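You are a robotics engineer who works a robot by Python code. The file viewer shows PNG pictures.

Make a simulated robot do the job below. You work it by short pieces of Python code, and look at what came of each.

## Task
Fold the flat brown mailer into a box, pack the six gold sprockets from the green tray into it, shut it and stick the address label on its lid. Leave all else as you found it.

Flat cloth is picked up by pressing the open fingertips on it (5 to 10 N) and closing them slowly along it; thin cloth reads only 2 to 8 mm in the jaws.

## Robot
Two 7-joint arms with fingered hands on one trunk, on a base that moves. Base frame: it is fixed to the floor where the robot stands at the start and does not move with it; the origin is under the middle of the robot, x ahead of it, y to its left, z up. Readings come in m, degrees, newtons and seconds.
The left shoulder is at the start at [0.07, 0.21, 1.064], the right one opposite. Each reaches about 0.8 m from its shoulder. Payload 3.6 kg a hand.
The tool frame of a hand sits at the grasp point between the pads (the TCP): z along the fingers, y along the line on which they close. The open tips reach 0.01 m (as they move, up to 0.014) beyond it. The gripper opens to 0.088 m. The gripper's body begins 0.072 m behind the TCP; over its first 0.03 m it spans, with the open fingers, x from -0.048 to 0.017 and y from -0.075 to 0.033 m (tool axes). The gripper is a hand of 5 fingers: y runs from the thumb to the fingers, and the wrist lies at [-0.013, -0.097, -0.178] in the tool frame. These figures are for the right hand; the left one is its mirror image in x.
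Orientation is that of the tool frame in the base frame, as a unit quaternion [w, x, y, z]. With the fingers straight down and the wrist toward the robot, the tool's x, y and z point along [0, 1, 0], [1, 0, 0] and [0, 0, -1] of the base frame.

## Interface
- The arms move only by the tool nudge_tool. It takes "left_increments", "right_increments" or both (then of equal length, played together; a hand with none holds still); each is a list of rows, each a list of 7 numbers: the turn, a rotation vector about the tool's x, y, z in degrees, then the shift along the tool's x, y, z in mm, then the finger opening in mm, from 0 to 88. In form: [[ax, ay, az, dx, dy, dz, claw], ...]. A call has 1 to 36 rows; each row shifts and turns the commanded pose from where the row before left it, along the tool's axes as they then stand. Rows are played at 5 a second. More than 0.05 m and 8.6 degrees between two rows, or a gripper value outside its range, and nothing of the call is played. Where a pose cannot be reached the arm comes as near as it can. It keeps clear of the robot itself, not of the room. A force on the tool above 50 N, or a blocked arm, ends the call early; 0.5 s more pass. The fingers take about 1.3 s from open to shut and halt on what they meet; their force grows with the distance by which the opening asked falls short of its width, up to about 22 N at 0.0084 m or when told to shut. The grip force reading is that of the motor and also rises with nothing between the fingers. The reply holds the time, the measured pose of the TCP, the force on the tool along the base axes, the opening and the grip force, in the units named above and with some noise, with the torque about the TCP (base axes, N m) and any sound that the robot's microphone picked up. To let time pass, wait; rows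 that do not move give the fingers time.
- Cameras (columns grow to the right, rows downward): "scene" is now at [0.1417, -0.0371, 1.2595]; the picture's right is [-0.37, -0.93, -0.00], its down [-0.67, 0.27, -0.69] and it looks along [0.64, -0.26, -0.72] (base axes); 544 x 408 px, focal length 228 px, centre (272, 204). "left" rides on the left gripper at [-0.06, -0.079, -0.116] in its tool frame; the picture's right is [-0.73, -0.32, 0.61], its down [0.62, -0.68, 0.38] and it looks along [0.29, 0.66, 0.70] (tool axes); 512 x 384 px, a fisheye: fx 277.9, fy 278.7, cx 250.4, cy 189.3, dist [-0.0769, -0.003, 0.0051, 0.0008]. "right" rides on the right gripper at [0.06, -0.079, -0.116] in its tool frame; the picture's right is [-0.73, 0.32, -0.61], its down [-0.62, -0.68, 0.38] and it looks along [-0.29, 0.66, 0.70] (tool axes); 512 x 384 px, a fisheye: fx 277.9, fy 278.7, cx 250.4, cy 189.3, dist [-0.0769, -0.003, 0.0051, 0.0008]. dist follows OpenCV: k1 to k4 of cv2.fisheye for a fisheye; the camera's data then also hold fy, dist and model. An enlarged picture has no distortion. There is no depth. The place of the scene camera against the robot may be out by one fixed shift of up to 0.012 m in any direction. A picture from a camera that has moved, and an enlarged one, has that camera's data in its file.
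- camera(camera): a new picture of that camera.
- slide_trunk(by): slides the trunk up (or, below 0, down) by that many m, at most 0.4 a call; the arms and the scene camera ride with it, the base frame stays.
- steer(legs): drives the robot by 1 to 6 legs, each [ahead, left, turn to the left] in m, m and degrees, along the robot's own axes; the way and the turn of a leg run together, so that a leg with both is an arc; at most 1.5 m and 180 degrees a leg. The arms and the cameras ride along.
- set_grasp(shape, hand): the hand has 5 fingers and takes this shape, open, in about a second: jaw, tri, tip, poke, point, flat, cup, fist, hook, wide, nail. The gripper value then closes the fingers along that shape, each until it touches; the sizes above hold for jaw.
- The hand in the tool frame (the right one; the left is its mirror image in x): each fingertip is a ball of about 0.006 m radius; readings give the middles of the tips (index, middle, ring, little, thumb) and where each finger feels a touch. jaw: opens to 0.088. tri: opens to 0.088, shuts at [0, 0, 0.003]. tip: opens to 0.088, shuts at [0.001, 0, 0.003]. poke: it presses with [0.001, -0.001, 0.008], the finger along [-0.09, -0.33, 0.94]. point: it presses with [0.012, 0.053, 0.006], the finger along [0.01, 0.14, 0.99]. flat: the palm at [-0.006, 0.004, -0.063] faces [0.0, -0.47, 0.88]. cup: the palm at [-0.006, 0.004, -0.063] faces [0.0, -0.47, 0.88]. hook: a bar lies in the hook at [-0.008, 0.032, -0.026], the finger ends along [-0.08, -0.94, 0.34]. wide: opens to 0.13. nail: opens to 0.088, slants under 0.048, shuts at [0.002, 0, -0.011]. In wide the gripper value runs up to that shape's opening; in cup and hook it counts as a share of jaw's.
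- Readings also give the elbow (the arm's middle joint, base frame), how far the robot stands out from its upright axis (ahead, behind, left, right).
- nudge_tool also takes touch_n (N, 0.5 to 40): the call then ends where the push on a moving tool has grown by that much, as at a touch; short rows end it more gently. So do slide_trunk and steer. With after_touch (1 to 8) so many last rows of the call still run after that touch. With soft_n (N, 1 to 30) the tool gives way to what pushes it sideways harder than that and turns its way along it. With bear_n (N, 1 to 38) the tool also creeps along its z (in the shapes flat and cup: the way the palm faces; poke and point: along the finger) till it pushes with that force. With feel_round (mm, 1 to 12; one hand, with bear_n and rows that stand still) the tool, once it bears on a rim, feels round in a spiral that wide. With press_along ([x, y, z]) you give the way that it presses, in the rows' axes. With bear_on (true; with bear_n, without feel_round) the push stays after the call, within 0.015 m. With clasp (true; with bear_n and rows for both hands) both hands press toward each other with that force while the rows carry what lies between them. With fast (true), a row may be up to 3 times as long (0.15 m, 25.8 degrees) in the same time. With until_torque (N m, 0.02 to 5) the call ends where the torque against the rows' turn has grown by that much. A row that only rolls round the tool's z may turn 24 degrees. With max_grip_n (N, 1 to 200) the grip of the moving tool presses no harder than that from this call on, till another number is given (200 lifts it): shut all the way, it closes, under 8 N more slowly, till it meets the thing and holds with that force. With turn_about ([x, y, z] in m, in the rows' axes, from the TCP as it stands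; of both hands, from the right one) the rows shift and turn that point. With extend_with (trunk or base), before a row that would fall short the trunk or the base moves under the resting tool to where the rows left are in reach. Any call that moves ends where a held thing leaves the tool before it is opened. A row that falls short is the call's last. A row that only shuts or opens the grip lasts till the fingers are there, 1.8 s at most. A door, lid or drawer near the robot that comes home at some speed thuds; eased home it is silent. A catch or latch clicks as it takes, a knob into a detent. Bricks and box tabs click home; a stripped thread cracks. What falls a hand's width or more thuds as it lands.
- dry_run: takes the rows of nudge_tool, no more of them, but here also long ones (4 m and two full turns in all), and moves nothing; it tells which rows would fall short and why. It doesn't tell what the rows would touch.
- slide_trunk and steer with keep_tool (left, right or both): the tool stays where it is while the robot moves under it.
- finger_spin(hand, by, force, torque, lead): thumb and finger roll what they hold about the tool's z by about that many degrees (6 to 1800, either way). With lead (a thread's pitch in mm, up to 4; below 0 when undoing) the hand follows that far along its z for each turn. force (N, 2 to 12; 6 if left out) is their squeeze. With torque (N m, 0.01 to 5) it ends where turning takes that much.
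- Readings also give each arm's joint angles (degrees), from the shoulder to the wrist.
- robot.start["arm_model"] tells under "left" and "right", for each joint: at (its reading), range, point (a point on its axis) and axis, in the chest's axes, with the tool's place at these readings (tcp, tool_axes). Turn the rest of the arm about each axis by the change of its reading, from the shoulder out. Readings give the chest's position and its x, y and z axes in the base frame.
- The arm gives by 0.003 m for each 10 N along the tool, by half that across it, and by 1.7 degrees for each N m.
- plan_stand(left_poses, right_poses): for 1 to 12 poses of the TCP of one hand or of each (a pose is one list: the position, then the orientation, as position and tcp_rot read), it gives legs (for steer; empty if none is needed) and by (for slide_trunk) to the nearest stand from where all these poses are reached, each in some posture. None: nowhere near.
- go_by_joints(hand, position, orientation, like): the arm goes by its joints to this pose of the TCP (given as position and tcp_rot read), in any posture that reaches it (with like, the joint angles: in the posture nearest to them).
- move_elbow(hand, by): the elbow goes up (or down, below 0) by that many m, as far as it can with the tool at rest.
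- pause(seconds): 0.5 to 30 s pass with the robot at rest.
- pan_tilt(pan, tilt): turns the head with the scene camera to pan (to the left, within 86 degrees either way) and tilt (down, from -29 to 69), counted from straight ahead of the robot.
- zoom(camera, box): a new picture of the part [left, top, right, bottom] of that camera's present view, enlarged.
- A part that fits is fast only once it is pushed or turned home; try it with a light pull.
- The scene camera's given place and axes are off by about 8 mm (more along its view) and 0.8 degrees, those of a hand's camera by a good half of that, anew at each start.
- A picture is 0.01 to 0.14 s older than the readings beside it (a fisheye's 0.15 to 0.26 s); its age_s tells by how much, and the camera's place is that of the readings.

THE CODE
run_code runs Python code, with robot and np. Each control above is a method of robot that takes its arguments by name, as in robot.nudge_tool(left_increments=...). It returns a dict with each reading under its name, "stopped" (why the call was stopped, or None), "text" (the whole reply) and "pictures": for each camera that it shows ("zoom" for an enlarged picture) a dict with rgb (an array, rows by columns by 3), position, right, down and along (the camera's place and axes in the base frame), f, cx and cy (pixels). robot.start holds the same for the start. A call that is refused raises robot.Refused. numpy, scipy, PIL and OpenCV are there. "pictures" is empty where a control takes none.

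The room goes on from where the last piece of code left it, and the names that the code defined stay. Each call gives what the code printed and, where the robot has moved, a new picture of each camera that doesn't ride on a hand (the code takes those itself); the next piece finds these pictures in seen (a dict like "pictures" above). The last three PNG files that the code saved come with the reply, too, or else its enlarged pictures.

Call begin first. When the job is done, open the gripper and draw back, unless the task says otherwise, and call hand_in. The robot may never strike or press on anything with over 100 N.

Request:
begin()

```text
The code runs in /workdir/runs/start0.
time: 0.0
left_position: [0.5683, 0.0126, 1.0251]
left_tcp_rot: [-0.001, 0.708, 0.707, 0.0]
left_force: [-0.5, 0.6, -0.3]
left_wrist_torque: [0.03, 0.04, 0.01]
left_opening: 0.0877
left_gripper_force: 0.0
left_shape: jaw
left_fingertips: [[-0.0053, 0.049, 0.0016], [0.0086, 0.0505, 0.0029], [0.0229, 0.0501, -0.0002], [0.0357, 0.0484, -0.0167], [-0.0004, -0.0498, 0.0]]
left_joint angles: [112.7, 20.5, -94.5, 90.9, 76.2, -80.9, 72.1]
left_elbow: [0.3464, 0.2896, 1.1765]
right_position: [0.3505, -0.4758, 0.8954]
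right_tcp_rot: [-0.001, 0.707, 0.707, 0.0]
right_force: [-0.3, 0.6, 0.4]
right_wrist_torque: [0.02, 0.01, 0.01]
right_opening: 0.0875
right_gripper_force: 0.0
right_shape: jaw
right_fingertips: [[0.0042, 0.0484, 0.0023], [-0.0093, 0.0494, 0.0033], [-0.0216, 0.0505, -0.0004], [-0.0361, 0.0479, -0.0162], [-0.0003, -0.0501, 0.0012]]
right_joint angles: [6.7, 140.9, -51.0, 124.5, 21.2, 8.1, 98.2]
right_elbow: [0.0649, -0.4213, 1.2906]
trunk travel left (down, up): [-0.6, 0.34]
robot x, y, heading: [0.0017, 0.0005, 0.1]
stands out: [0.632, 0.267, 0.351, 0.531]
chest position: [0.0022, -0.0013, 1.064]
chest axes: [[1.0, 0.0, -0.0022], [0.0, 1.0, 0.0013], [0.0022, -0.0013, 1.0]]
head pan, tilt: [-21.8, 46.3]
at 0 s; pictures: scene
```

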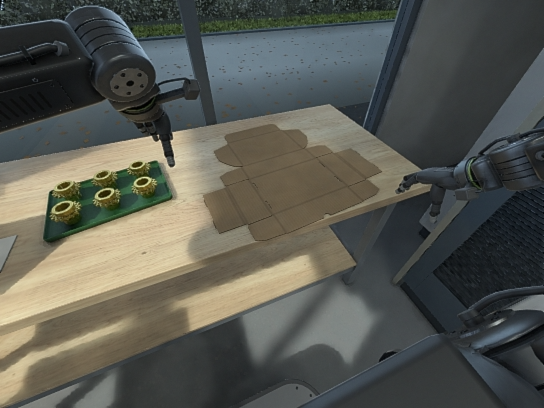

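```python
import numpy as np, pickle
from PIL import Image
print({k:(v if k not in('pictures','text') else None) for k,v in robot.start.items()})
p=robot.start['pictures']['scene']
print({k:v for k,v in p.items() if k!='rgb'})
r=robot.zoom(camera='scene',box=[190,110,400,260])
print(r['text'])
print({k:v for k,v in r['pictures']['zoom'].items() if k!='rgb'}, r['pictures']['zoom']['rgb'].shape)
Image.fromarray(r['pictures']['zoom']['rgb']).save('z1.png')
for c in ['left','right']:
    r=robot.camera(camera=c); Image.fromarray(r['pictures'][c]['rgb']).save(c+'.png')
    print({k:v for k,v in r['pictures'][c].items() if k!='rgb'})
```

```text
{'stopped': None, 'text': None, 'time': 0.0, 'left_position': [0.5683, 0.0126, 1.0251], 'left_tcp_rot': [-0.001, 0.708, 0.707, 0.0], 'left_force': [-0.5, 0.6, -0.3], 'left_wrist_torque': [0.03, 0.04, 0.01], 'left_opening': 0.0877, 'left_gripper_force': 0.0, 'left_shape': 'jaw', 'left_fingertips': [[-0.0053, 0.049, 0.0016], [0.0086, 0.0505, 0.0029], [0.0229, 0.0501, -0.0002], [0.0357, 0.0484, -0.0167], [-0.0004, -0.0498, 0.0]], 'left_joint angles': [112.7, 20.5, -94.5, 90.9, 76.2, -80.9, 72.1], 'left_elbow': [0.3464, 0.2896, 1.1765], 'right_position': [0.3505, -0.4758, 0.8954], 'right_tcp_rot': [-0.001, 0.707, 0.707, 0.0], 'right_force': [-0.3, 0.6, 0.4], 'right_wrist_torque': [0.02, 0.01, 0.01], 'right_opening': 0.0875, 'right_gripper_force': 0.0, 'right_shape': 'jaw', 'right_fingertips': [[0.0042, 0.0484, 0.0023], [-0.0093, 0.0494, 0.0033], [-0.0216, 0.0505, -0.0004], [-0.0361, 0.0479, -0.0162], [-0.0003, -0.0501, 0.0012]], 'right_joint angles': [6.7, 140.9, -51.0, 124.5, 21.2, 8.1, 98.2], 'right_elbow': [0.0649, -0.4213, 1.2906], 'trunk travel left (down, up)': [-0.6, 0.34], 'robot x, y, heading': [0.0017, 0.0005, 0.1], 'stands out':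 [0.632, 0.267, 0.351, 0.531], 'chest position': [0.0022, -0.0013, 1.064], 'chest axes': [[1.0, 0.0, -0.0022], [0.0, 1.0, 0.0013], [0.0022, -0.0013, 1.0]], 'head pan, tilt': [-21.8, 46.3], 'pictures': None, 'arm_model': {'left': {'at': [112.71, 20.46, -94.51, 90.94, 76.24, -80.88, 72.14], 'range': [[-66.0, 170.0], [-23.0, 147.0], [-147.0, 147.0], [2.0, 144.0], [-164.0, 164.0], [-81.0, 81.0], [-172.0, 172.0]], 'point': [[0.0676, 0.1437, 0.0001], [0.0676, 0.2116, 0.0], [0.1471, 0.2438, 0.0335], [0.3428, 0.2918, 0.1133], [0.3995, 0.214, 0.1293], [0.4664, 0.028, 0.1408], [0.4996, 0.0279, 0.0969]], 'axis': [[0.0, -1.0, 0.0013], [-0.3881, 0.0012, 0.9216], [-0.8635, -0.35, -0.3632], [0.3615, 0.0726, -0.9295], [-0.3375, 0.9395, -0.0579], [-0.7582, -0.3078, -0.5747], [-0.6043, 0.0007, 0.7968]], 'slides': [False, False, False, False, False, False, False], 'tcp': [0.5638, 0.0152, -0.0367], 'tool_axes': [[-0.0006, 1.0, -0.0013], [1.0, 0.0006, 0.0031], [0.0031, -0.0013, -1.0]]}, 'right': {'at': [6.67, 140.89, -50.99, 124.47, 21.24, 8.13, 98.21], 'range': [[-66.0, 170.0], [-23.0, 147.0], [-147.0, 147.0], [2.0, 144.0], [-164.0, 164.0], [-81.0, 81.0], [-172.0, 172.0]], 'point': [[0.0676, -0.141, 0.0005], [0.0676, -0.209, 0.0006], [0.0592, -0.2669, 0.0715], [0.0594, -0.4198, 0.2252], [0.1257, -0.4579, 0.1646], [0.2475, -0.4859, 0.011], [0.2808, -0.4859, -0.0328]], 'axis': [[0.0, -1.0, 0.0013], [-0.993, -0.0001, -0.1183], [-0.0918, -0.6299, 0.7712], [0.7246, 0.489, 0.4856], [0.6151, -0.1409, -0.7758], [0.788, 0.144, 0.5986], [0.605, -0.001, -0.7962]], 'slides': [False, False, False, False, False, False, False], 'tcp': [0.3451, -0.4735, -0.1665], 'tool_axes': [[-0.0004, 1.0, -0.0015], [1.0, 0.0004, 0.004], [0.004, -0.0015, -1.0]]}}}
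{'position': array([ 0.1417, -0.0371,  1.2595]), 'right': array([-3.713e-01, -9.285e-01, -3.000e-04]), 'down': array([-0.6727,  0.2693, -0.6892]), 'along': array([ 0.64  , -0.2557, -0.7246]), 'f': 228.1, 'cx': 272.0, 'cy': 204.0, 'age_s': 0.042}
2.59 times; it has an f, cx and cy of its own
{'position': array([ 0.1417, -0.0371,  1.2595]), 'right': array([-3.713e-01, -9.285e-01, -3.000e-04]), 'down': array([-0.6727,  0.2693, -0.6892]), 'along': array([ 0.64  , -0.2557, -0.7246]), 'f': 590.9, 'cx': 212.4, 'cy': 253.2, 'age_s': 0.042} (408, 544, 3)
{'position': array([ 0.4908, -0.0463,  1.1412]), 'right': array([-0.3247, -0.7253, -0.607 ]), 'down': array([-0.6809,  0.6248, -0.3822]), 'along': array([ 0.6565,  0.2892, -0.6967]), 'f': 277.9, 'cx': 250.4, 'cy': 189.3, 'fy': 278.7, 'dist': array([-0.0769, -0.003 ,  0.0051,  0.0008]), 'model': 'fisheye', 'age_s': 0.228}
{'position': array([ 0.271 , -0.4158,  1.012 ]), 'right': array([ 0.3253, -0.7262,  0.6056]), 'down': array([-0.6806, -0.6244, -0.3832]), 'along': array([ 0.6564, -0.2874, -0.6975]), 'f': 277.9, 'cx': 250.4, 'cy': 189.3, 'fy': 278.7, 'dist': array([-0.0769, -0.003 ,  0.0051,  0.0008]), 'model': 'fisheye', 'age_s': 0.18}
at 0 s; pictures: z1.png, left.png, right.png
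```

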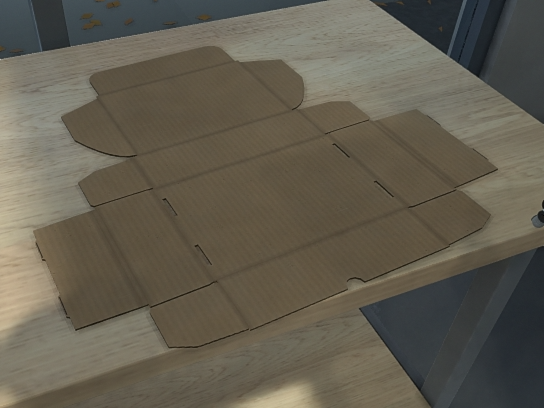

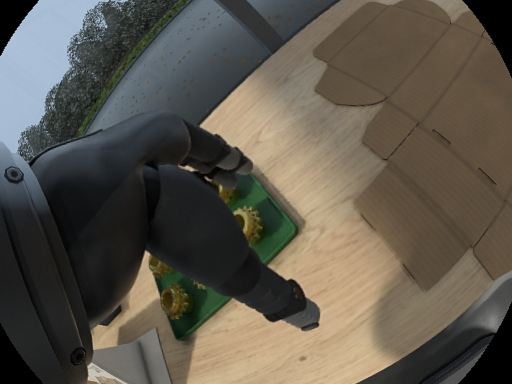

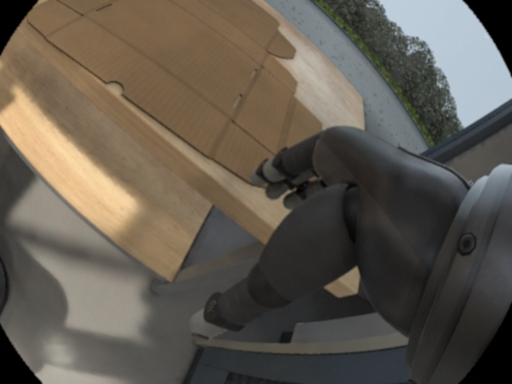

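```python
def save(p,name): Image.fromarray(p['rgb']).save(name)
S0=robot.start['pictures']['scene']
r=robot.pan_tilt(pan=25,tilt=46)
print(r['text'])
p=robot.camera(camera='scene')['pictures']['scene']; S1=p
Image.fromarray(p['rgb']).resize((1088,816),Image.LANCZOS).save('a.png')
print({k:v for k,v in p.items() if k!='rgb'})
```

```text
time: 1.5
left_position: [0.5685, 0.0125, 1.0243]
left_tcp_rot: [-0.001, 0.708, 0.707, 0.0]
left_force: [0.4, -0.3, 0.5]
left_wrist_torque: [-0.01, 0.02, -0.02]
left_opening: 0.0877
left_gripper_force: 0.1
left_shape: jaw
left_fingertips: [[-0.0053, 0.049, 0.0016], [0.0086, 0.0505, 0.0029], [0.0229, 0.0501, -0.0002], [0.0357, 0.0484, -0.0167], [-0.0004, -0.0498, 0.0]]
left_joint angles: [112.7, 20.4, -94.5, 90.7, 76.3, -80.9, 71.9]
left_elbow: [0.3464, 0.2896, 1.1765]
right_position: [0.3487, -0.4762, 0.8951]
right_tcp_rot: [-0.001, 0.707, 0.707, 0.0]
right_force: [0.4, 0.0, 0.0]
right_wrist_torque: [0.02, 0.0, 0.02]
right_opening: 0.0875
right_gripper_force: 0.1
right_shape: jaw
right_fingertips: [[0.0042, 0.0484, 0.0023], [-0.0093, 0.0494, 0.0033], [-0.0216, 0.0505, -0.0004], [-0.0361, 0.0479, -0.0162], [-0.0003, -0.0501, 0.0012]]
right_joint angles: [6.5, 140.9, -51.0, 124.3, 21.3, 8.3, 98.2]
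right_elbow: [0.0639, -0.4217, 1.2894]
trunk travel left (down, up): [-0.6, 0.34]
robot x, y, heading: [0.0017, 0.0005, 0.1]
stands out: [0.633, 0.267, 0.351, 0.532]
chest position: [0.0022, -0.0013, 1.064]
chest axes: [[1.0, 0.0, -0.0022], [0.0, 1.0, 0.0012], [0.0022, -0.0012, 1.0]]
head pan, tilt: [24.9, 46.1]
{'position': array([0.1398, 0.0389, 1.2599]), 'right': array([ 0.4206, -0.9073, -0.002 ]), 'down': array([-0.6552, -0.3022, -0.6924]), 'along': array([ 0.6275,  0.2925, -0.7216]), 'f': 228.1, 'cx': 272.0, 'cy': 204.0, 'age_s': 0.055}
at 2 s; pictures: scene, a.png
```

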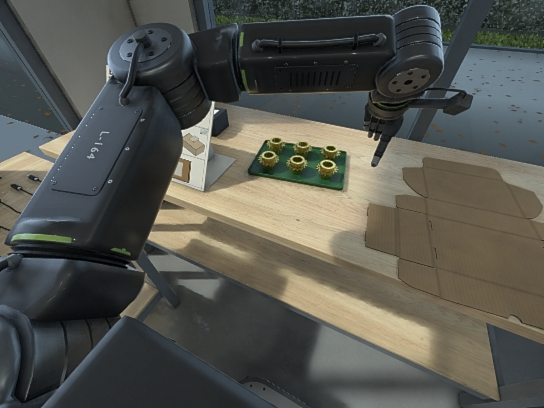

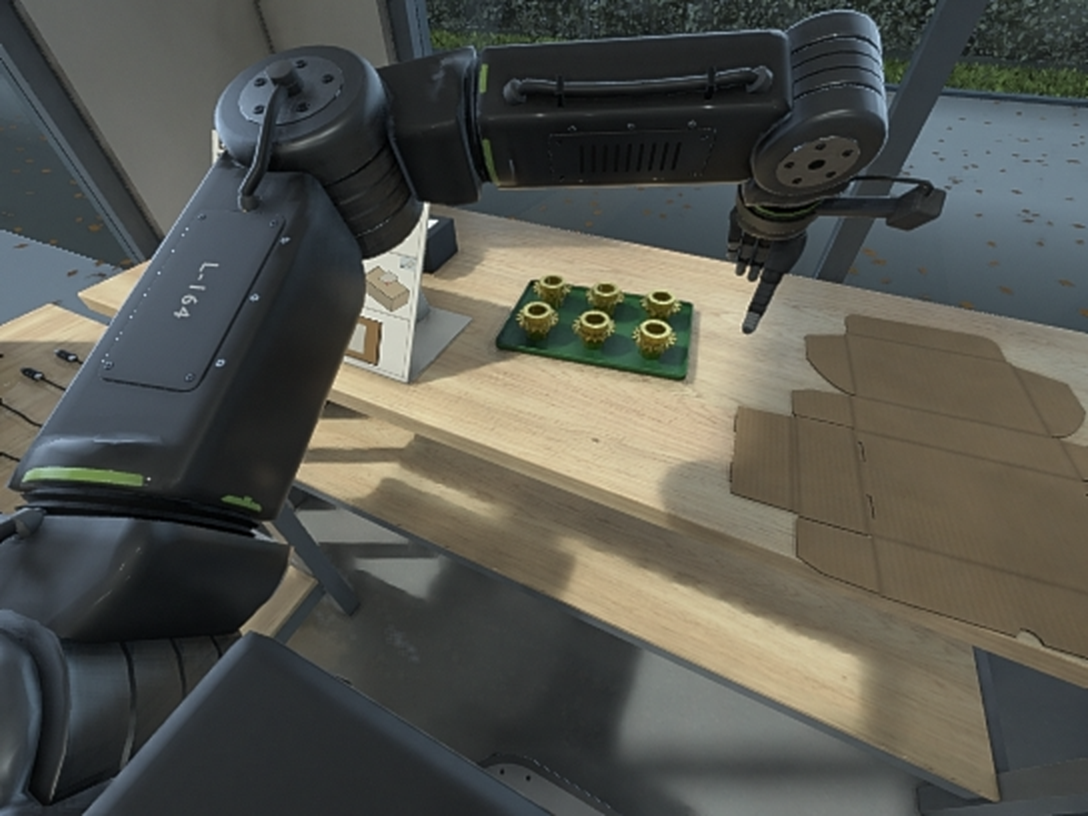

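```python
lib = r'''
import numpy as np, cv2
from PIL import Image, ImageDraw
from scipy.spatial.transform import Rotation as Rot, Slerp
np.set_printoptions(precision=4, suppress=True, linewidth=160)
A=np.array
def q2R(q): return Rot.from_quat([q[1],q[2],q[3],q[0]]).as_matrix()
def R2q(R):
    q=Rot.from_matrix(R).as_quat(); return [float(q[3]),float(q[0]),float(q[1]),float(q[2])]
def rv(axis,deg): 
    a=A(axis,float); return Rot.from_rotvec(a/np.linalg.norm(a)*np.radians(deg)).as_matrix()
def Rx(d): return rv([1,0,0],d)
def Ry(d): return rv([0,1,0],d)
def Rz(d): return rv([0,0,1],d)
RD=A([[0,1,0],[1,0,0],[0,0,-1.]])
def unit(v): v=A(v,float); return v/np.linalg.norm(v)
def ray(p,u,v):
    if p.get('model')=='fisheye':
        K=A([[p['f'],0,p['cx']],[0,p['fy'],p['cy']],[0,0,1.]])
        xd=(u-p['cx'])/p['f']; yd=(v-p['cy'])/p['fy']; td=np.hypot(xd,yd); k=p['dist']; t=td
        for i in range(20):
            t=td/(1+k[0]*t**2+k[1]*t**4+k[2]*t**6+k[3]*t**8)
        s=np.sin(t)/max(td,1e-9); d=A([xd*s,yd*s,np.cos(t)])
    else: d=A([(u-p['cx'])/p['f'],(v-p['cy'])/p.get('fy',p['f']),1.])
    return unit(d[0]*A(p['right'])+d[1]*A(p['down'])+d[2]*A(p['along']))
def onz(p,u,v,z):
    d=ray(p,u,v); o=A(p['position']); return o+d*(z-o[2])/d[2]
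def onplane(p,u,v,p0,n):
    d=ray(p,u,v); o=A(p['position']); n=A(n,float); return o+d*((A(p0)-o)@n)/(d@n)
def proj(p,X):
    X=A(X,float); d=X-A(p['position']); x=d@A(p['right']); y=d@A(p['down']); z=d@A(p['along'])
    if p.get('model')=='fisheye':
        r=np.hypot(x,y); t=np.arctan2(r,z); k=p['dist']; td=t*(1+k[0]*t**2+k[1]*t**4+k[2]*t**6+k[3]*t**8)
        s=td/np.maximum(r,1e-9)
        return np.stack([p['cx']+p['f']*x*s,p['cy']+p['fy']*y*s],-1)
    return np.stack([p['cx']+p['f']*x/z,p['cy']+p.get('fy',p['f'])*y/z],-1)
def tri(obs):
    M=np.zeros((3,3)); b=np.zeros(3)
    for p,u,v in obs:
        d=ray(p,u,v); P=np.eye(3)-np.outer(d,d); M+=P; b+=P@A(p['position'])
    X=np.linalg.solve(M,b)
    return X,[float(np.linalg.norm(np.cross(X-A(p['position']),ray(p,u,v)))) for p,u,v in obs]
def ortho(p,z,x0,x1,y0,y1,res=0.0005,grid=0.02):
    xs=np.arange(x1,x0,-res); ys=np.arange(y1,y0,-res)
    X=np.stack([np.repeat(xs[:,None],len(ys),1),np.repeat(ys[None],len(xs),0),np.full((len(xs),len(ys)),z)],-1)
    uv=proj(p,X).astype(np.float32)
    im=cv2.remap(p['rgb'],uv[...,0],uv[...,1],cv2.INTER_CUBIC)
    im=Image.fromarray(im); d=ImageDraw.Draw(im)
    if grid:
        for x in np.arange(np.ceil(x0/grid)*grid,x1,grid):
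            r=(x1-x)/res; d.line([(0,r),(8,r)],fill=(255,255,0)); d.text((10,r-5),'%.2f'%x,fill=(255,255,0))
            for y in np.arange(np.ceil(y0/grid)*grid,y1,grid):
                c=(y1-y)/res; d.point([(c,r),(c+1,r),(c-1,r),(c,r+1),(c,r-1)],fill=(0,255,255))
        for y in np.arange(np.ceil(y0/grid)*grid,y1,grid):
            c=(y1-y)/res; d.line([(c,0),(c,8)],fill=(255,255,0)); d.text((c-12,10),'%.2f'%y,fill=(255,255,0))
    return im
'''
open('lib.py','w').write(lib); exec(lib)
ST=dict(r)
GR={'left':88,'right':88}
def upd(r):
    global ST
    if 'left_position' in r: ST=dict(r)
    return r
def pose(h): return A(ST[h+'_position']), q2R(ST[h+'_tcp_rot'])
def brief(r=None,hs=('left','right')):
    r=r or ST
    for h in hs:
        print(h,'p',r[h+'_position'],'q',r[h+'_tcp_rot'],'F',r[h+'_force'],'op',r[h+'_opening'],'gf',r[h+'_gripper_force'])
    ex=[l for l in r['text'].split('\n') if not l.startswith(('left_','right_','trunk travel','stands out','chest','head pan','robot x'))]
    print('  ',r['stopped'],ex)
def rows_between(p0,R0,p1,R1,g,step=0.03,ang=7.5,n=None):
    dr=Rot.from_matrix(R0.T@R1).as_rotvec()
    if n is None: n=max(1,int(np.ceil(np.linalg.norm(p1-p0)/step)),int(np.ceil(np.degrees(np.linalg.norm(dr))/ang)))
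    rows=[];R=R0.copy()
    for i in range(n):
        s=R.T@((p1-p0)/n)*1000
        rows.append([float(x) for x in np.degrees(dr/n)]+[float(x) for x in s]+[float(g)])
        R=R@Rot.from_rotvec(dr/n).as_matrix()
    return rows
def mkrows(h,wps,step=0.03,ang=7.5,start=None):
    p0,R0=start or pose(h); rows=[]; g=GR[h]
    for w in wps:
        p1=A(w[0],float) if w[0] is not None else p0; R1=w[1] if len(w)>1 and w[1] is not None else R0
        if len(w)>2 and w[2] is not None: g=w[2]
        rows+=rows_between(p0,R0,p1,R1,g,step,ang); p0,R0=p1,R1
    return rows
def dry(h,wps,step=0.05):
    rows=mkrows(h,wps,step=step,ang=20)
    r=robot.dry_run(**{h+'_increments':rows}); print(r['text']); return r
def path(h,wps,step=0.03,ang=7.5,quiet=False,**kw):
    rows=mkrows(h,wps,step,ang)
    for i in range(0,len(rows),36):
        r=upd(robot.nudge_tool(**{h+'_increments':rows[i:i+36]},**kw))
        GR[h]=rows[min(i+35,len(rows)-1)][6]
        if r['stopped']: break
    if not quiet: brief(r,(h,))
    return r
def go(h,p=None,R=None,g=None,**kw): return path(h,[(p,R,g)],**kw)
def cam(c,name=None,scale=2):
    p=robot.camera(camera=c)['pictures'][c]
    if name: Image.fromarray(p['rgb']).resize((int(p['rgb'].shape[1]*scale),int(p['rgb'].shape[0]*scale)),Image.LANCZOS).save(name)
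    return p
def zoom(c,box,name=None,scale=1.5):
    p=robot.zoom(camera=c,box=[int(b) for b in box])['pictures']['zoom']
    if name: Image.fromarray(p['rgb']).resize((int(p['rgb'].shape[1]*scale),int(p['rgb'].shape[0]*scale)),Image.LANCZOS).save(name)
    return p
dry('left',[([0.45,0.1,1.03],RD),([0.28,0.48,0.98],RD)])
```

```text
left hand would fall short: row 8, 9, 10, 11, 12 (row 8: joint 1, 4, 6 at its end (1 is at the shoulder); short by 0.042 m and 0.0 degrees; another posture of the arm reaches the last pose; with extend_with the robot looks for a place from which the rows are in reach)
left fingertips at the last pose, as now bent (base frame): [[0.327, 0.475, 0.978], [0.328, 0.489, 0.977], [0.328, 0.503, 0.98], [0.326, 0.516, 0.996], [0.228, 0.48, 0.979]]
at 2 s; pictures: scene
```

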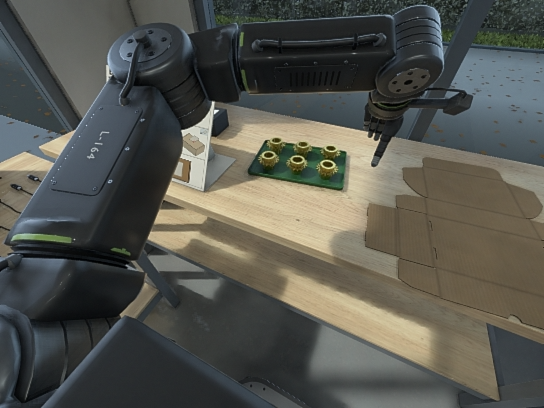

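```python
PL=cam('left','l.png'); PR=cam('right','r.png')
Z0=dict(S0); Z0.update(f=590.9,cx=212.4,cy=253.2)
print(tri([(Z0,76,330),(PL,428,289),(S1,730/2,492/2)]))
print(tri([(Z0,35,231),(PL,354,205),(S1,738/2,405/2)]))
print(tri([(Z0,355,281),(PR,115,84),(S1,1026/2,632/2)]))
print(tri([(Z0,218,282),(S1,873/2,537/2)]))
```

```text
(array([ 0.5083, -0.0428,  0.7941]), [0.0025004033083052954, 0.011150741762968982, 0.009355194924114758])
(array([ 0.6762, -0.0273,  0.7807]), [0.0017038098895157366, 0.004934503067984131, 0.0063521050725765206])
(array([ 0.459 , -0.3156,  0.8014]), [0.005347555344818996, 0.0008250124299452115, 0.005395050881046347])
(array([ 0.5375, -0.201 ,  0.7661]), [0.0023139713250617173, 0.0023139713250615434])
at 2 s; pictures: l.png, r.png
```

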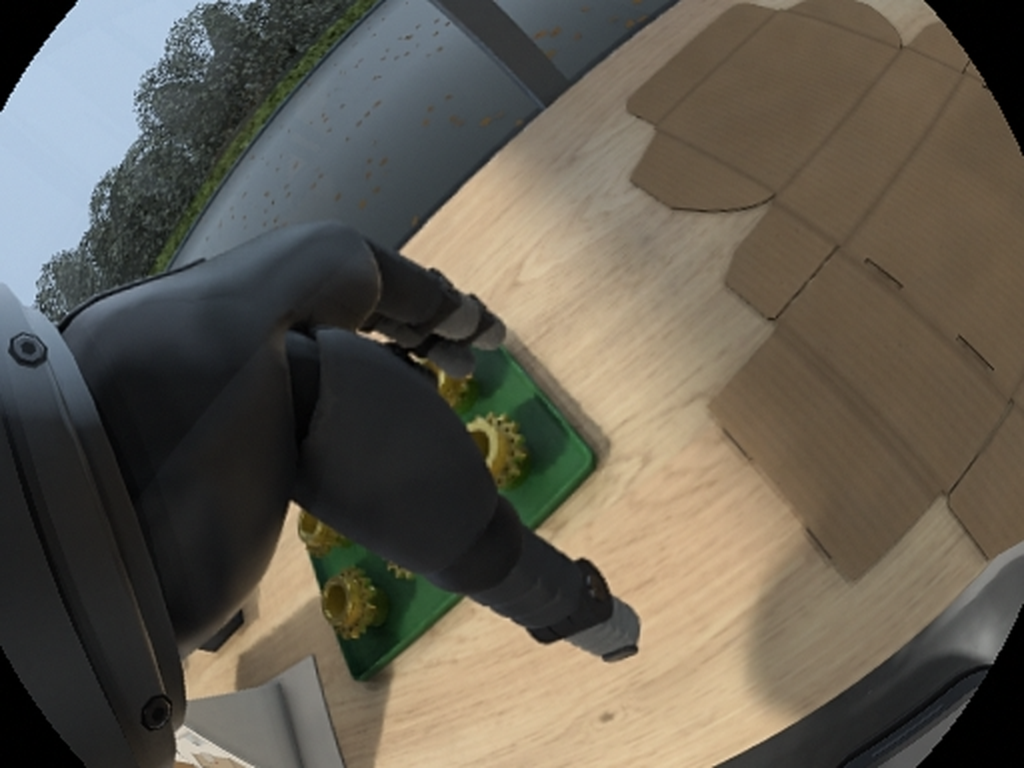

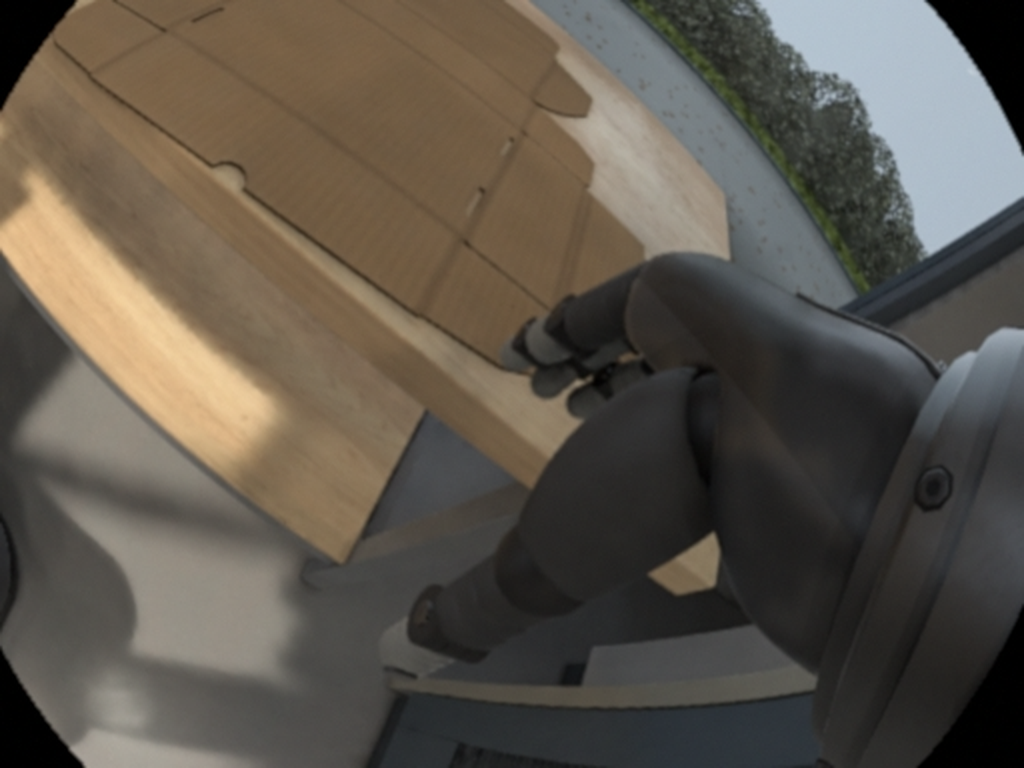

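```python
ortho(S1,0.795,0.35,1.05,-0.4,0.9,res=0.0012,grid=0.05).save('a.png')
ortho(S0,0.795,0.35,1.05,-0.8,0.3,res=0.001,grid=0.05).save('b.png')
print(onz(S1,205,192,0.795), onz(S1,236,159,0.795), onz(S1,215,137,0.795))
c=onz(S1,205,192,0.795)
print(onplane(S1,213,103,c,[1,0,0]))
```

```text
[0.5054 0.4293 0.795 ] [0.6887 0.4327 0.795 ] [0.7817 0.5849 0.795 ]
[0.5054 0.3377 1.0725]
at 2 s; pictures: a.png, b.png
```

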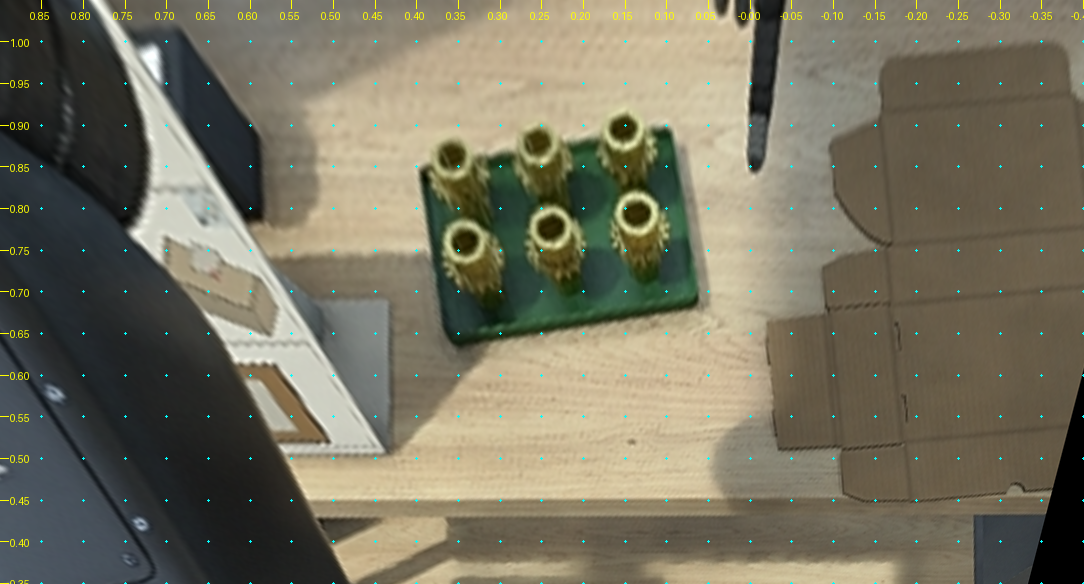

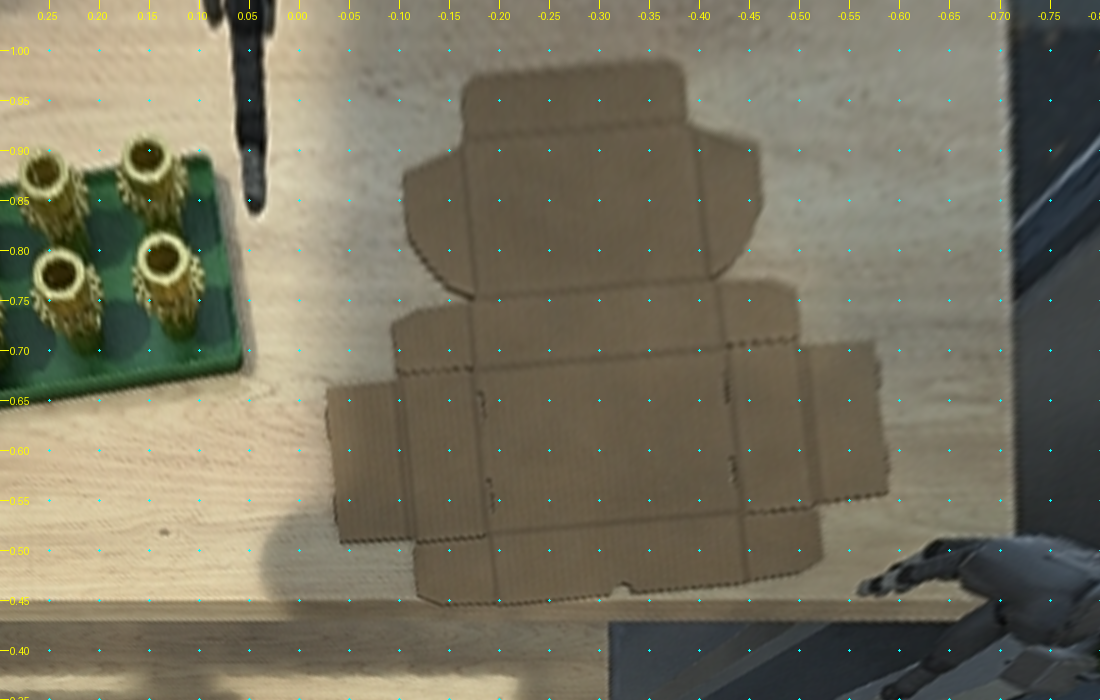

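```python
lib2=r'''
AM=robot.start['arm_model']
from scipy.optimize import least_squares
def fk(h,q,full=False):
    m=AM[h]; R=np.eye(3); t=np.zeros(3); pts=[]
    for i in range(7):
        a=A(m['axis'][i]); a=a/np.linalg.norm(a); c=A(m['point'][i]); pts.append(R@c+t)
        th=np.radians(q[i]-m['at'][i]); K=A([[0,-a[2],a[1]],[a[2],0,-a[0]],[-a[1],a[0],0]])
        Ri=np.eye(3)+np.sin(th)*K+(1-np.cos(th))*K@K
        t=R@(c-Ri@c)+t; R=R@Ri
    p=R@A(m['tcp'])+t; Rt=R@A(m['tool_axes']).T
    return (p,Rt,pts) if full else (p,Rt)
def chest():
    return A(ST['chest position']),A(ST['chest axes']).T
def ik(h,p,R,q0=None,ch=None,n=12,margin=3,seed=0):
    c,C=ch or chest(); pl=C.T@(A(p)-c); Rl=C.T@R
    rg=A(AM[h]['range']); lo=rg[:,0]+margin; hi=rg[:,1]-margin; mid=(lo+hi)/2; half=(hi-lo)/2
    def f(q):
        pp,RR=fk(h,q)
        return np.r_[(pp-pl)*100,Rot.from_matrix(Rl.T@RR).as_rotvec()*20,0.05*((q-mid)/half)**3]
    rs=np.random.RandomState(seed); out=[]
    for i in range(n):
        s=np.clip(q0,lo+.1,hi-.1) if (q0 is not None and i==0) else lo+(hi-lo)*rs.uniform(.1,.9,7)
        so=least_squares(f,s,bounds=(lo,hi),max_nfev=60)
        e=np.linalg.norm(so.fun[:6])
        if e<0.1 and not any(np.abs(so.x-o[0]).max()<12 for o in out):
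            el=C@fk(h,so.x,True)[2][3]+c
            out.append((so.x,float(np.min(np.minimum(so.x-rg[:,0],rg[:,1]-so.x))),el))
    out.sort(key=lambda o:-o[1]); return out
def showik(*a,**k):
    o=ik(*a,**k)
    for q,m,el in o: print('  q',np.round(q),'margin',round(m),'elbow',np.round(el,2))
    if not o: print('  none')
    return o
'''
open('lib2.py','w').write(lib2); exec(lib2)
import time
for h in ['left','right']:
    c,C=chest(); p,R=fk(h,ST[h+'_joint angles']); print(C@p+c, ST[h+'_position'])
t=time.time()
for p in [[0.3,0.15,0.9],[0.35,0.3,0.9],[0.5,0.1,0.85],[0.6,0.1,0.85]]:
    print(p); showik('left',p,RD)
print(time.time()-t)
```

```text
[0.5666 0.0142 1.0263] [0.5685, 0.0125, 1.0243]
[ 0.3468 -0.4753  0.8959] [0.3487, -0.4762, 0.8951]
[0.3, 0.15, 0.9]
  none
[0.35, 0.3, 0.9]
  none
[0.5, 0.1, 0.85]
  q [ 111.   35. -121.  120. -125.   64.  -83.] margin 17 elbow [0.32 0.37 1.14]
  q [ 108.   37. -117.  120.   54.  -67.   95.] margin 14 elbow [0.32 0.37 1.13]
[0.6, 0.1, 0.85]
  q [ 103.   30. -115.   95. -118.   58. -102.] margin 23 elbow [0.34 0.34 1.12]
  q [  96.   32. -104.   95.   58.  -64.   74.] margin 17 elbow [0.34 0.35 1.08]
7.659390449523926
at 2 s; pictures: none, as the robot has not moved
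```

```python
for p,R in [([0.38,0.05,0.9],Rz(-40)@Ry(-40)@RD),([0.40,0.0,0.92],Rz(-60)@Ry(-30)@RD),([0.38,0.35,0.85],Ry(-45)@RD)]:
    print(p); showik('left',p,R,n=8)
dry('left',[([0.40,0.0,0.92],Rz(-60)@Ry(-30)@RD)]);
```

```text
[0.38, 0.05, 0.9]
  none
[0.4, 0.0, 0.92]
  q [  95.   54. -104.  139.   26.  -28.   65.] margin 5 elbow [0.27 0.44 1.07]
  q [  72.   54.  -80.  139. -139.   36. -137.] margin 5 elbow [0.27 0.44 1.01]
  q [ 53.  50. -60. 139.  47. -45.  29.] margin 5 elbow [0.25 0.43 0.95]
  q [ 40.  42. -45. 139.  50. -55.  18.] margin 5 elbow [0.24 0.4  0.89]
[0.38, 0.35, 0.85]
  none
every row is in reach
left fingertips at the last pose, as now bent (base frame): [[0.416, -0.039, 0.944], [0.429, -0.033, 0.943], [0.44, -0.025, 0.946], [0.447, -0.01, 0.959], [0.377, 0.038, 0.895]]
at 2 s; pictures: scene
```

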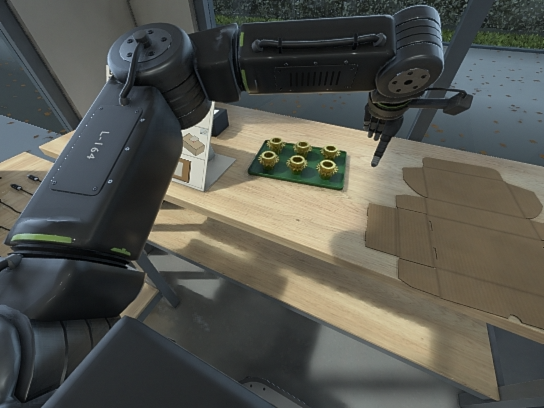

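```python
r=upd(robot.slide_trunk(by=0.2)); brief()
R1=Rz(-50)@Ry(-20)@RD
dry('left',[([0.45,0.05,0.93],R1)]);
go('left',[0.45,0.05,0.93],R1)
print(ST['left_joint angles'],ST['left_elbow'])
r=upd(robot.move_elbow(hand='left',by=-0.2)); brief(); print(ST['left_joint angles'],ST['left_elbow'])
r=upd(robot.pan_tilt(pan=40,tilt=40))
```

```text
left p [0.5682, 0.0124, 1.2238] q [-0.002, 0.708, 0.707, 0.0] F [-0.1, -0.4, 0.5] op 0.0877 gf 0.0
right p [0.35, -0.4757, 1.0943] q [-0.001, 0.707, 0.707, 0.0] F [0.0, 0.2, 0.3] op 0.0875 gf 0.1
   None ['time: 4.7']
every row is in reach
left fingertips at the last pose, as now bent (base frame): [[0.476, 0.011, 0.946], [0.488, 0.019, 0.946], [0.498, 0.029, 0.949], [0.503, 0.043, 0.963], [0.42, 0.086, 0.913]]
left p [0.4496, 0.0526, 0.9332] q [0.163, 0.925, 0.337, 0.058] F [0.7, -0.8, 1.0] op 0.0877 gf 0.2
   None ['time: 8.2', "left joints allow a turn about the tool's z of: [300.0, -60.0]"]
[74.2, 49.9, -111.7, 119.4, 0.8, -25.8, 75.0] [0.2764, 0.4265, 1.1945]
left p [0.4498, 0.0526, 0.9328] q [0.163, 0.925, 0.337, 0.057] F [-0.2, 0.1, 0.7] op 0.0877 gf 0.0
right p [0.3498, -0.4755, 1.0947] q [-0.001, 0.707, 0.707, 0.0] F [0.0, -0.2, -0.9] op 0.0875 gf 0.0
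   None ['time: 10.2']
[9.7, 31.5, -31.4, 119.2, 42.0, -51.0, -9.3] [0.1393, 0.359, 1.0028]
at 11 s; pictures: scene
```

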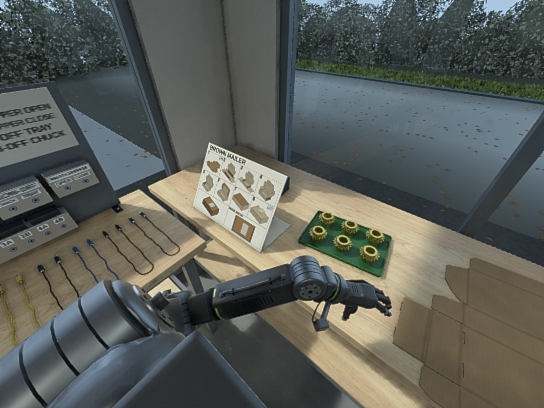

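```python
z=zoom('scene',[170,135,320,255],'a.png',2.2)
z=zoom('scene',[195,138,290,210],'b.png',2.2)
z=zoom('scene',[188,180,283,252],'c.png',2.2)
```

```text
at 11 s; pictures: a.png, b.png, c.png
```

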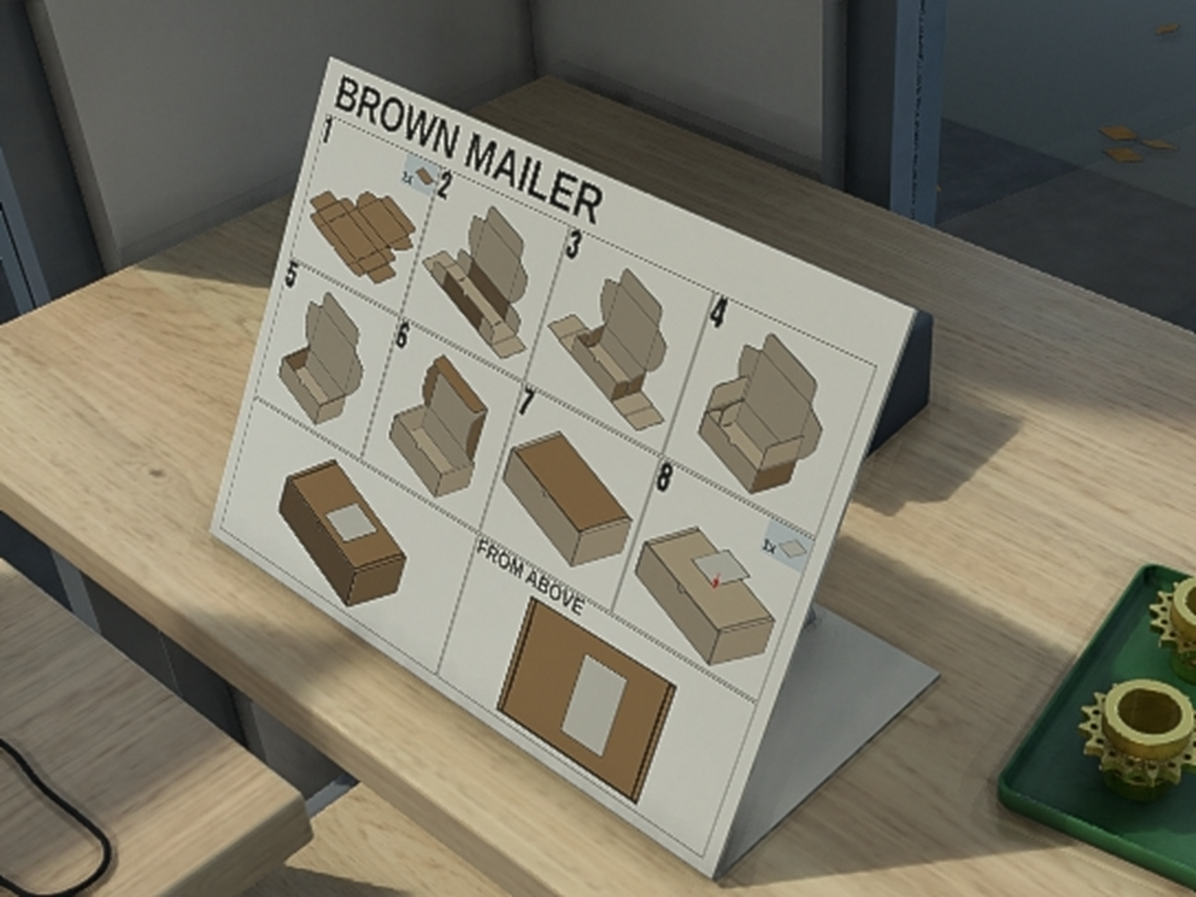

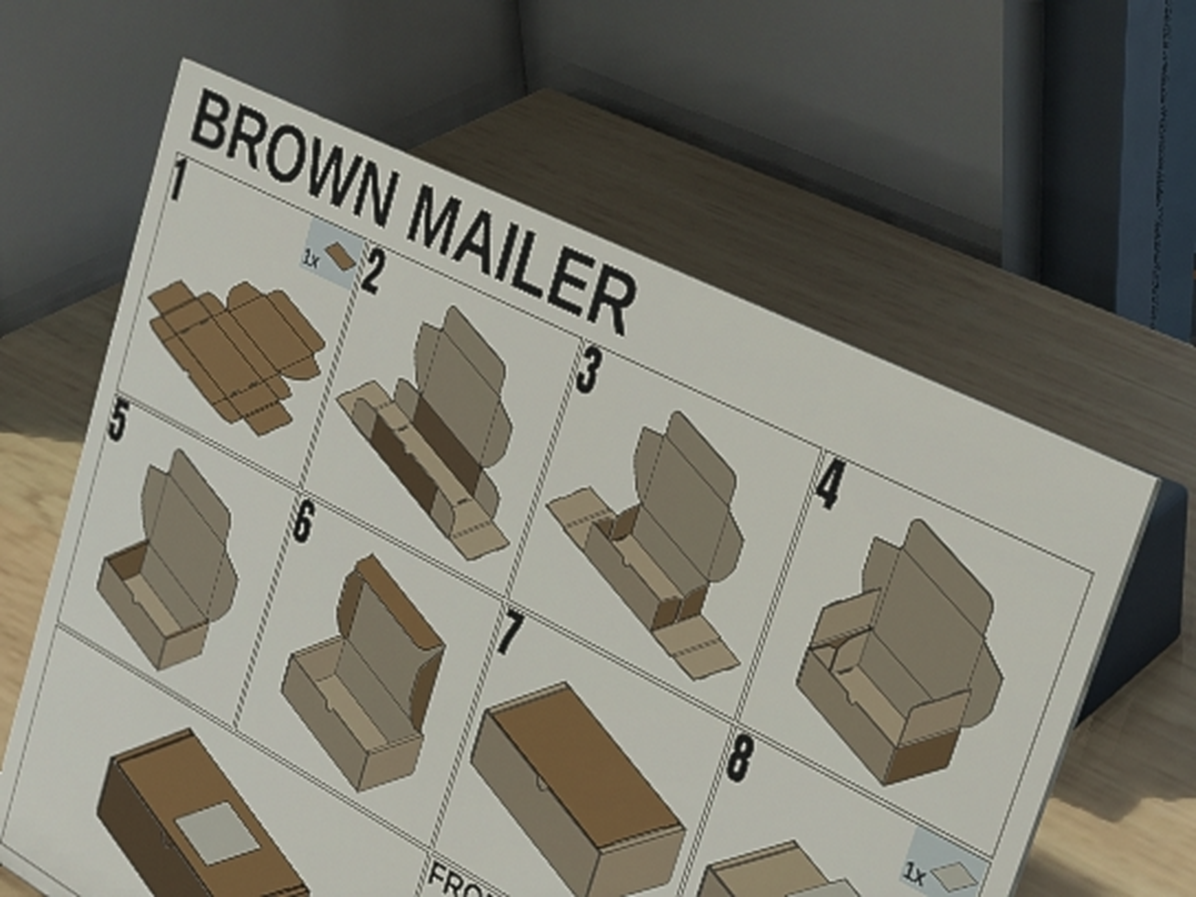

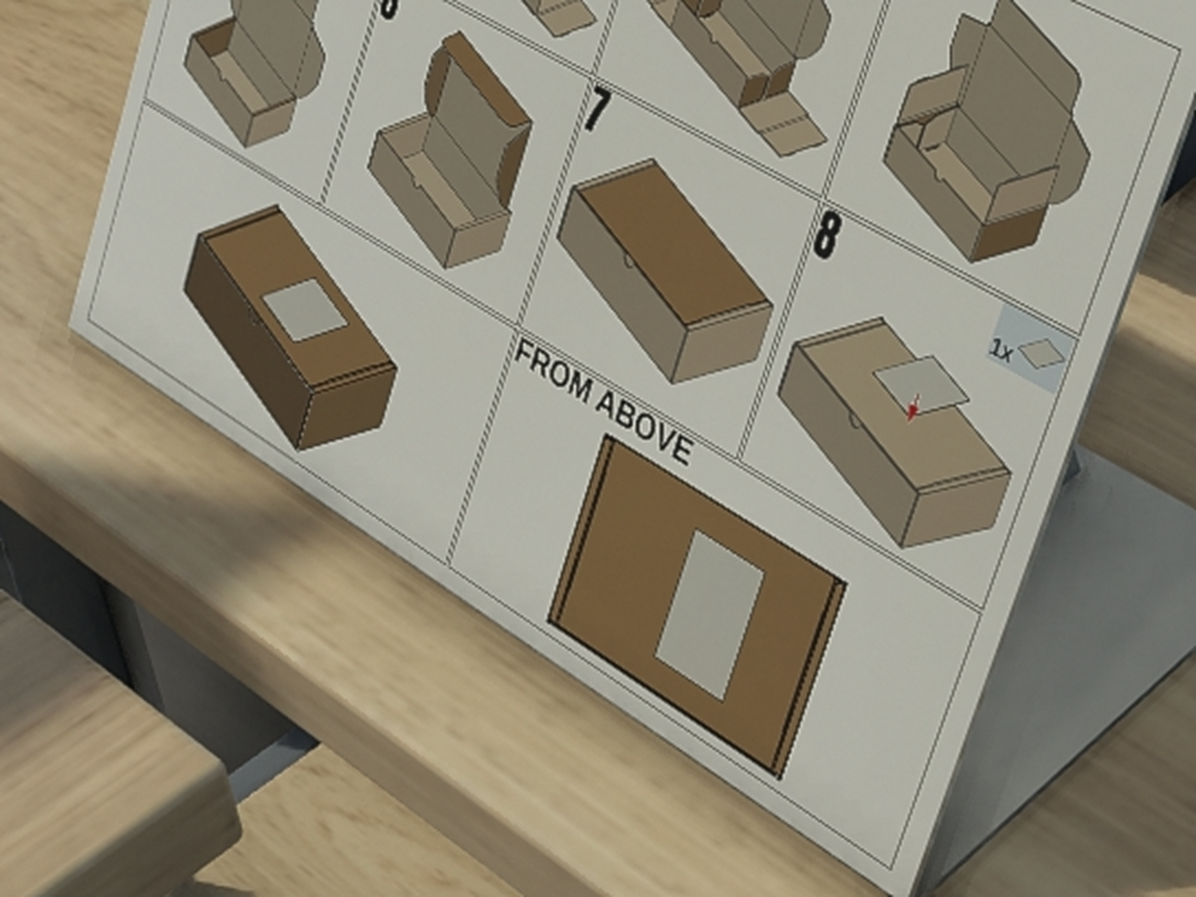

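```python
r=upd(robot.slide_trunk(by=0.1))
r=upd(robot.steer(legs=[[0.05,-0.30,0]])); brief(); print(r['robot x, y, heading'], r['stands out'])
r=upd(robot.pan_tilt(pan=40,tilt=35))
p=cam('scene','a.png')
```

```text
left p [0.5016, -0.2456, 1.033] q [0.164, 0.925, 0.339, 0.058] F [-0.4, 0.6, 0.0] op 0.0877 gf 0.1
right p [0.4009, -0.7738, 1.196] q [0.001, 0.706, 0.708, 0.0] F [0.0, 0.3, -0.3] op 0.0875 gf 0.1
   None ['time: 15.5']
[0.0473, -0.3029, 0.3] [0.512, 0.267, 0.431, 0.528]
at 17 s; pictures: scene, a.png
```

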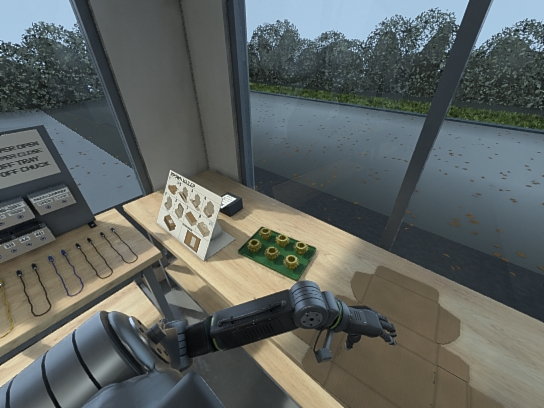

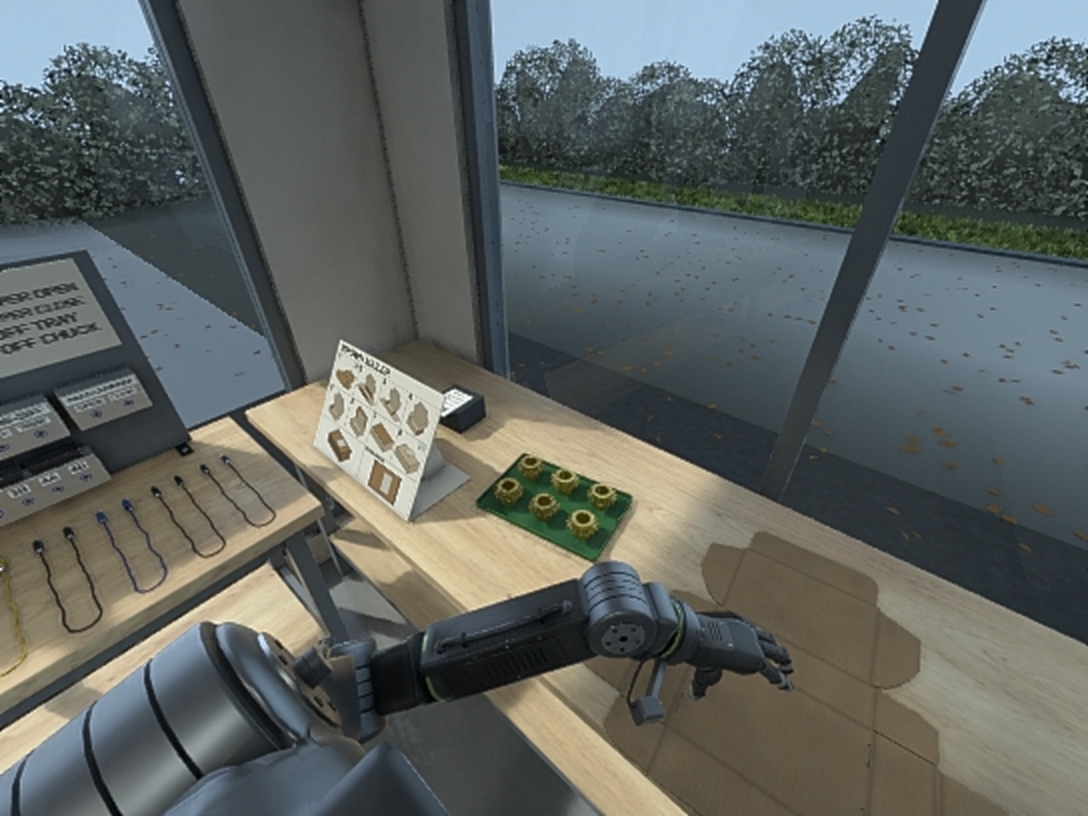

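```python
zl=zoom('scene',[195,175,275,235],'a.png',2)
zs=zoom('scene',[230,215,325,286],'b.png',2)
r=upd(robot.pan_tilt(pan=-50,tilt=50))
p=cam('scene','c.png')
```

```text
at 19 s; pictures: scene, a.png, b.png, c.png
```

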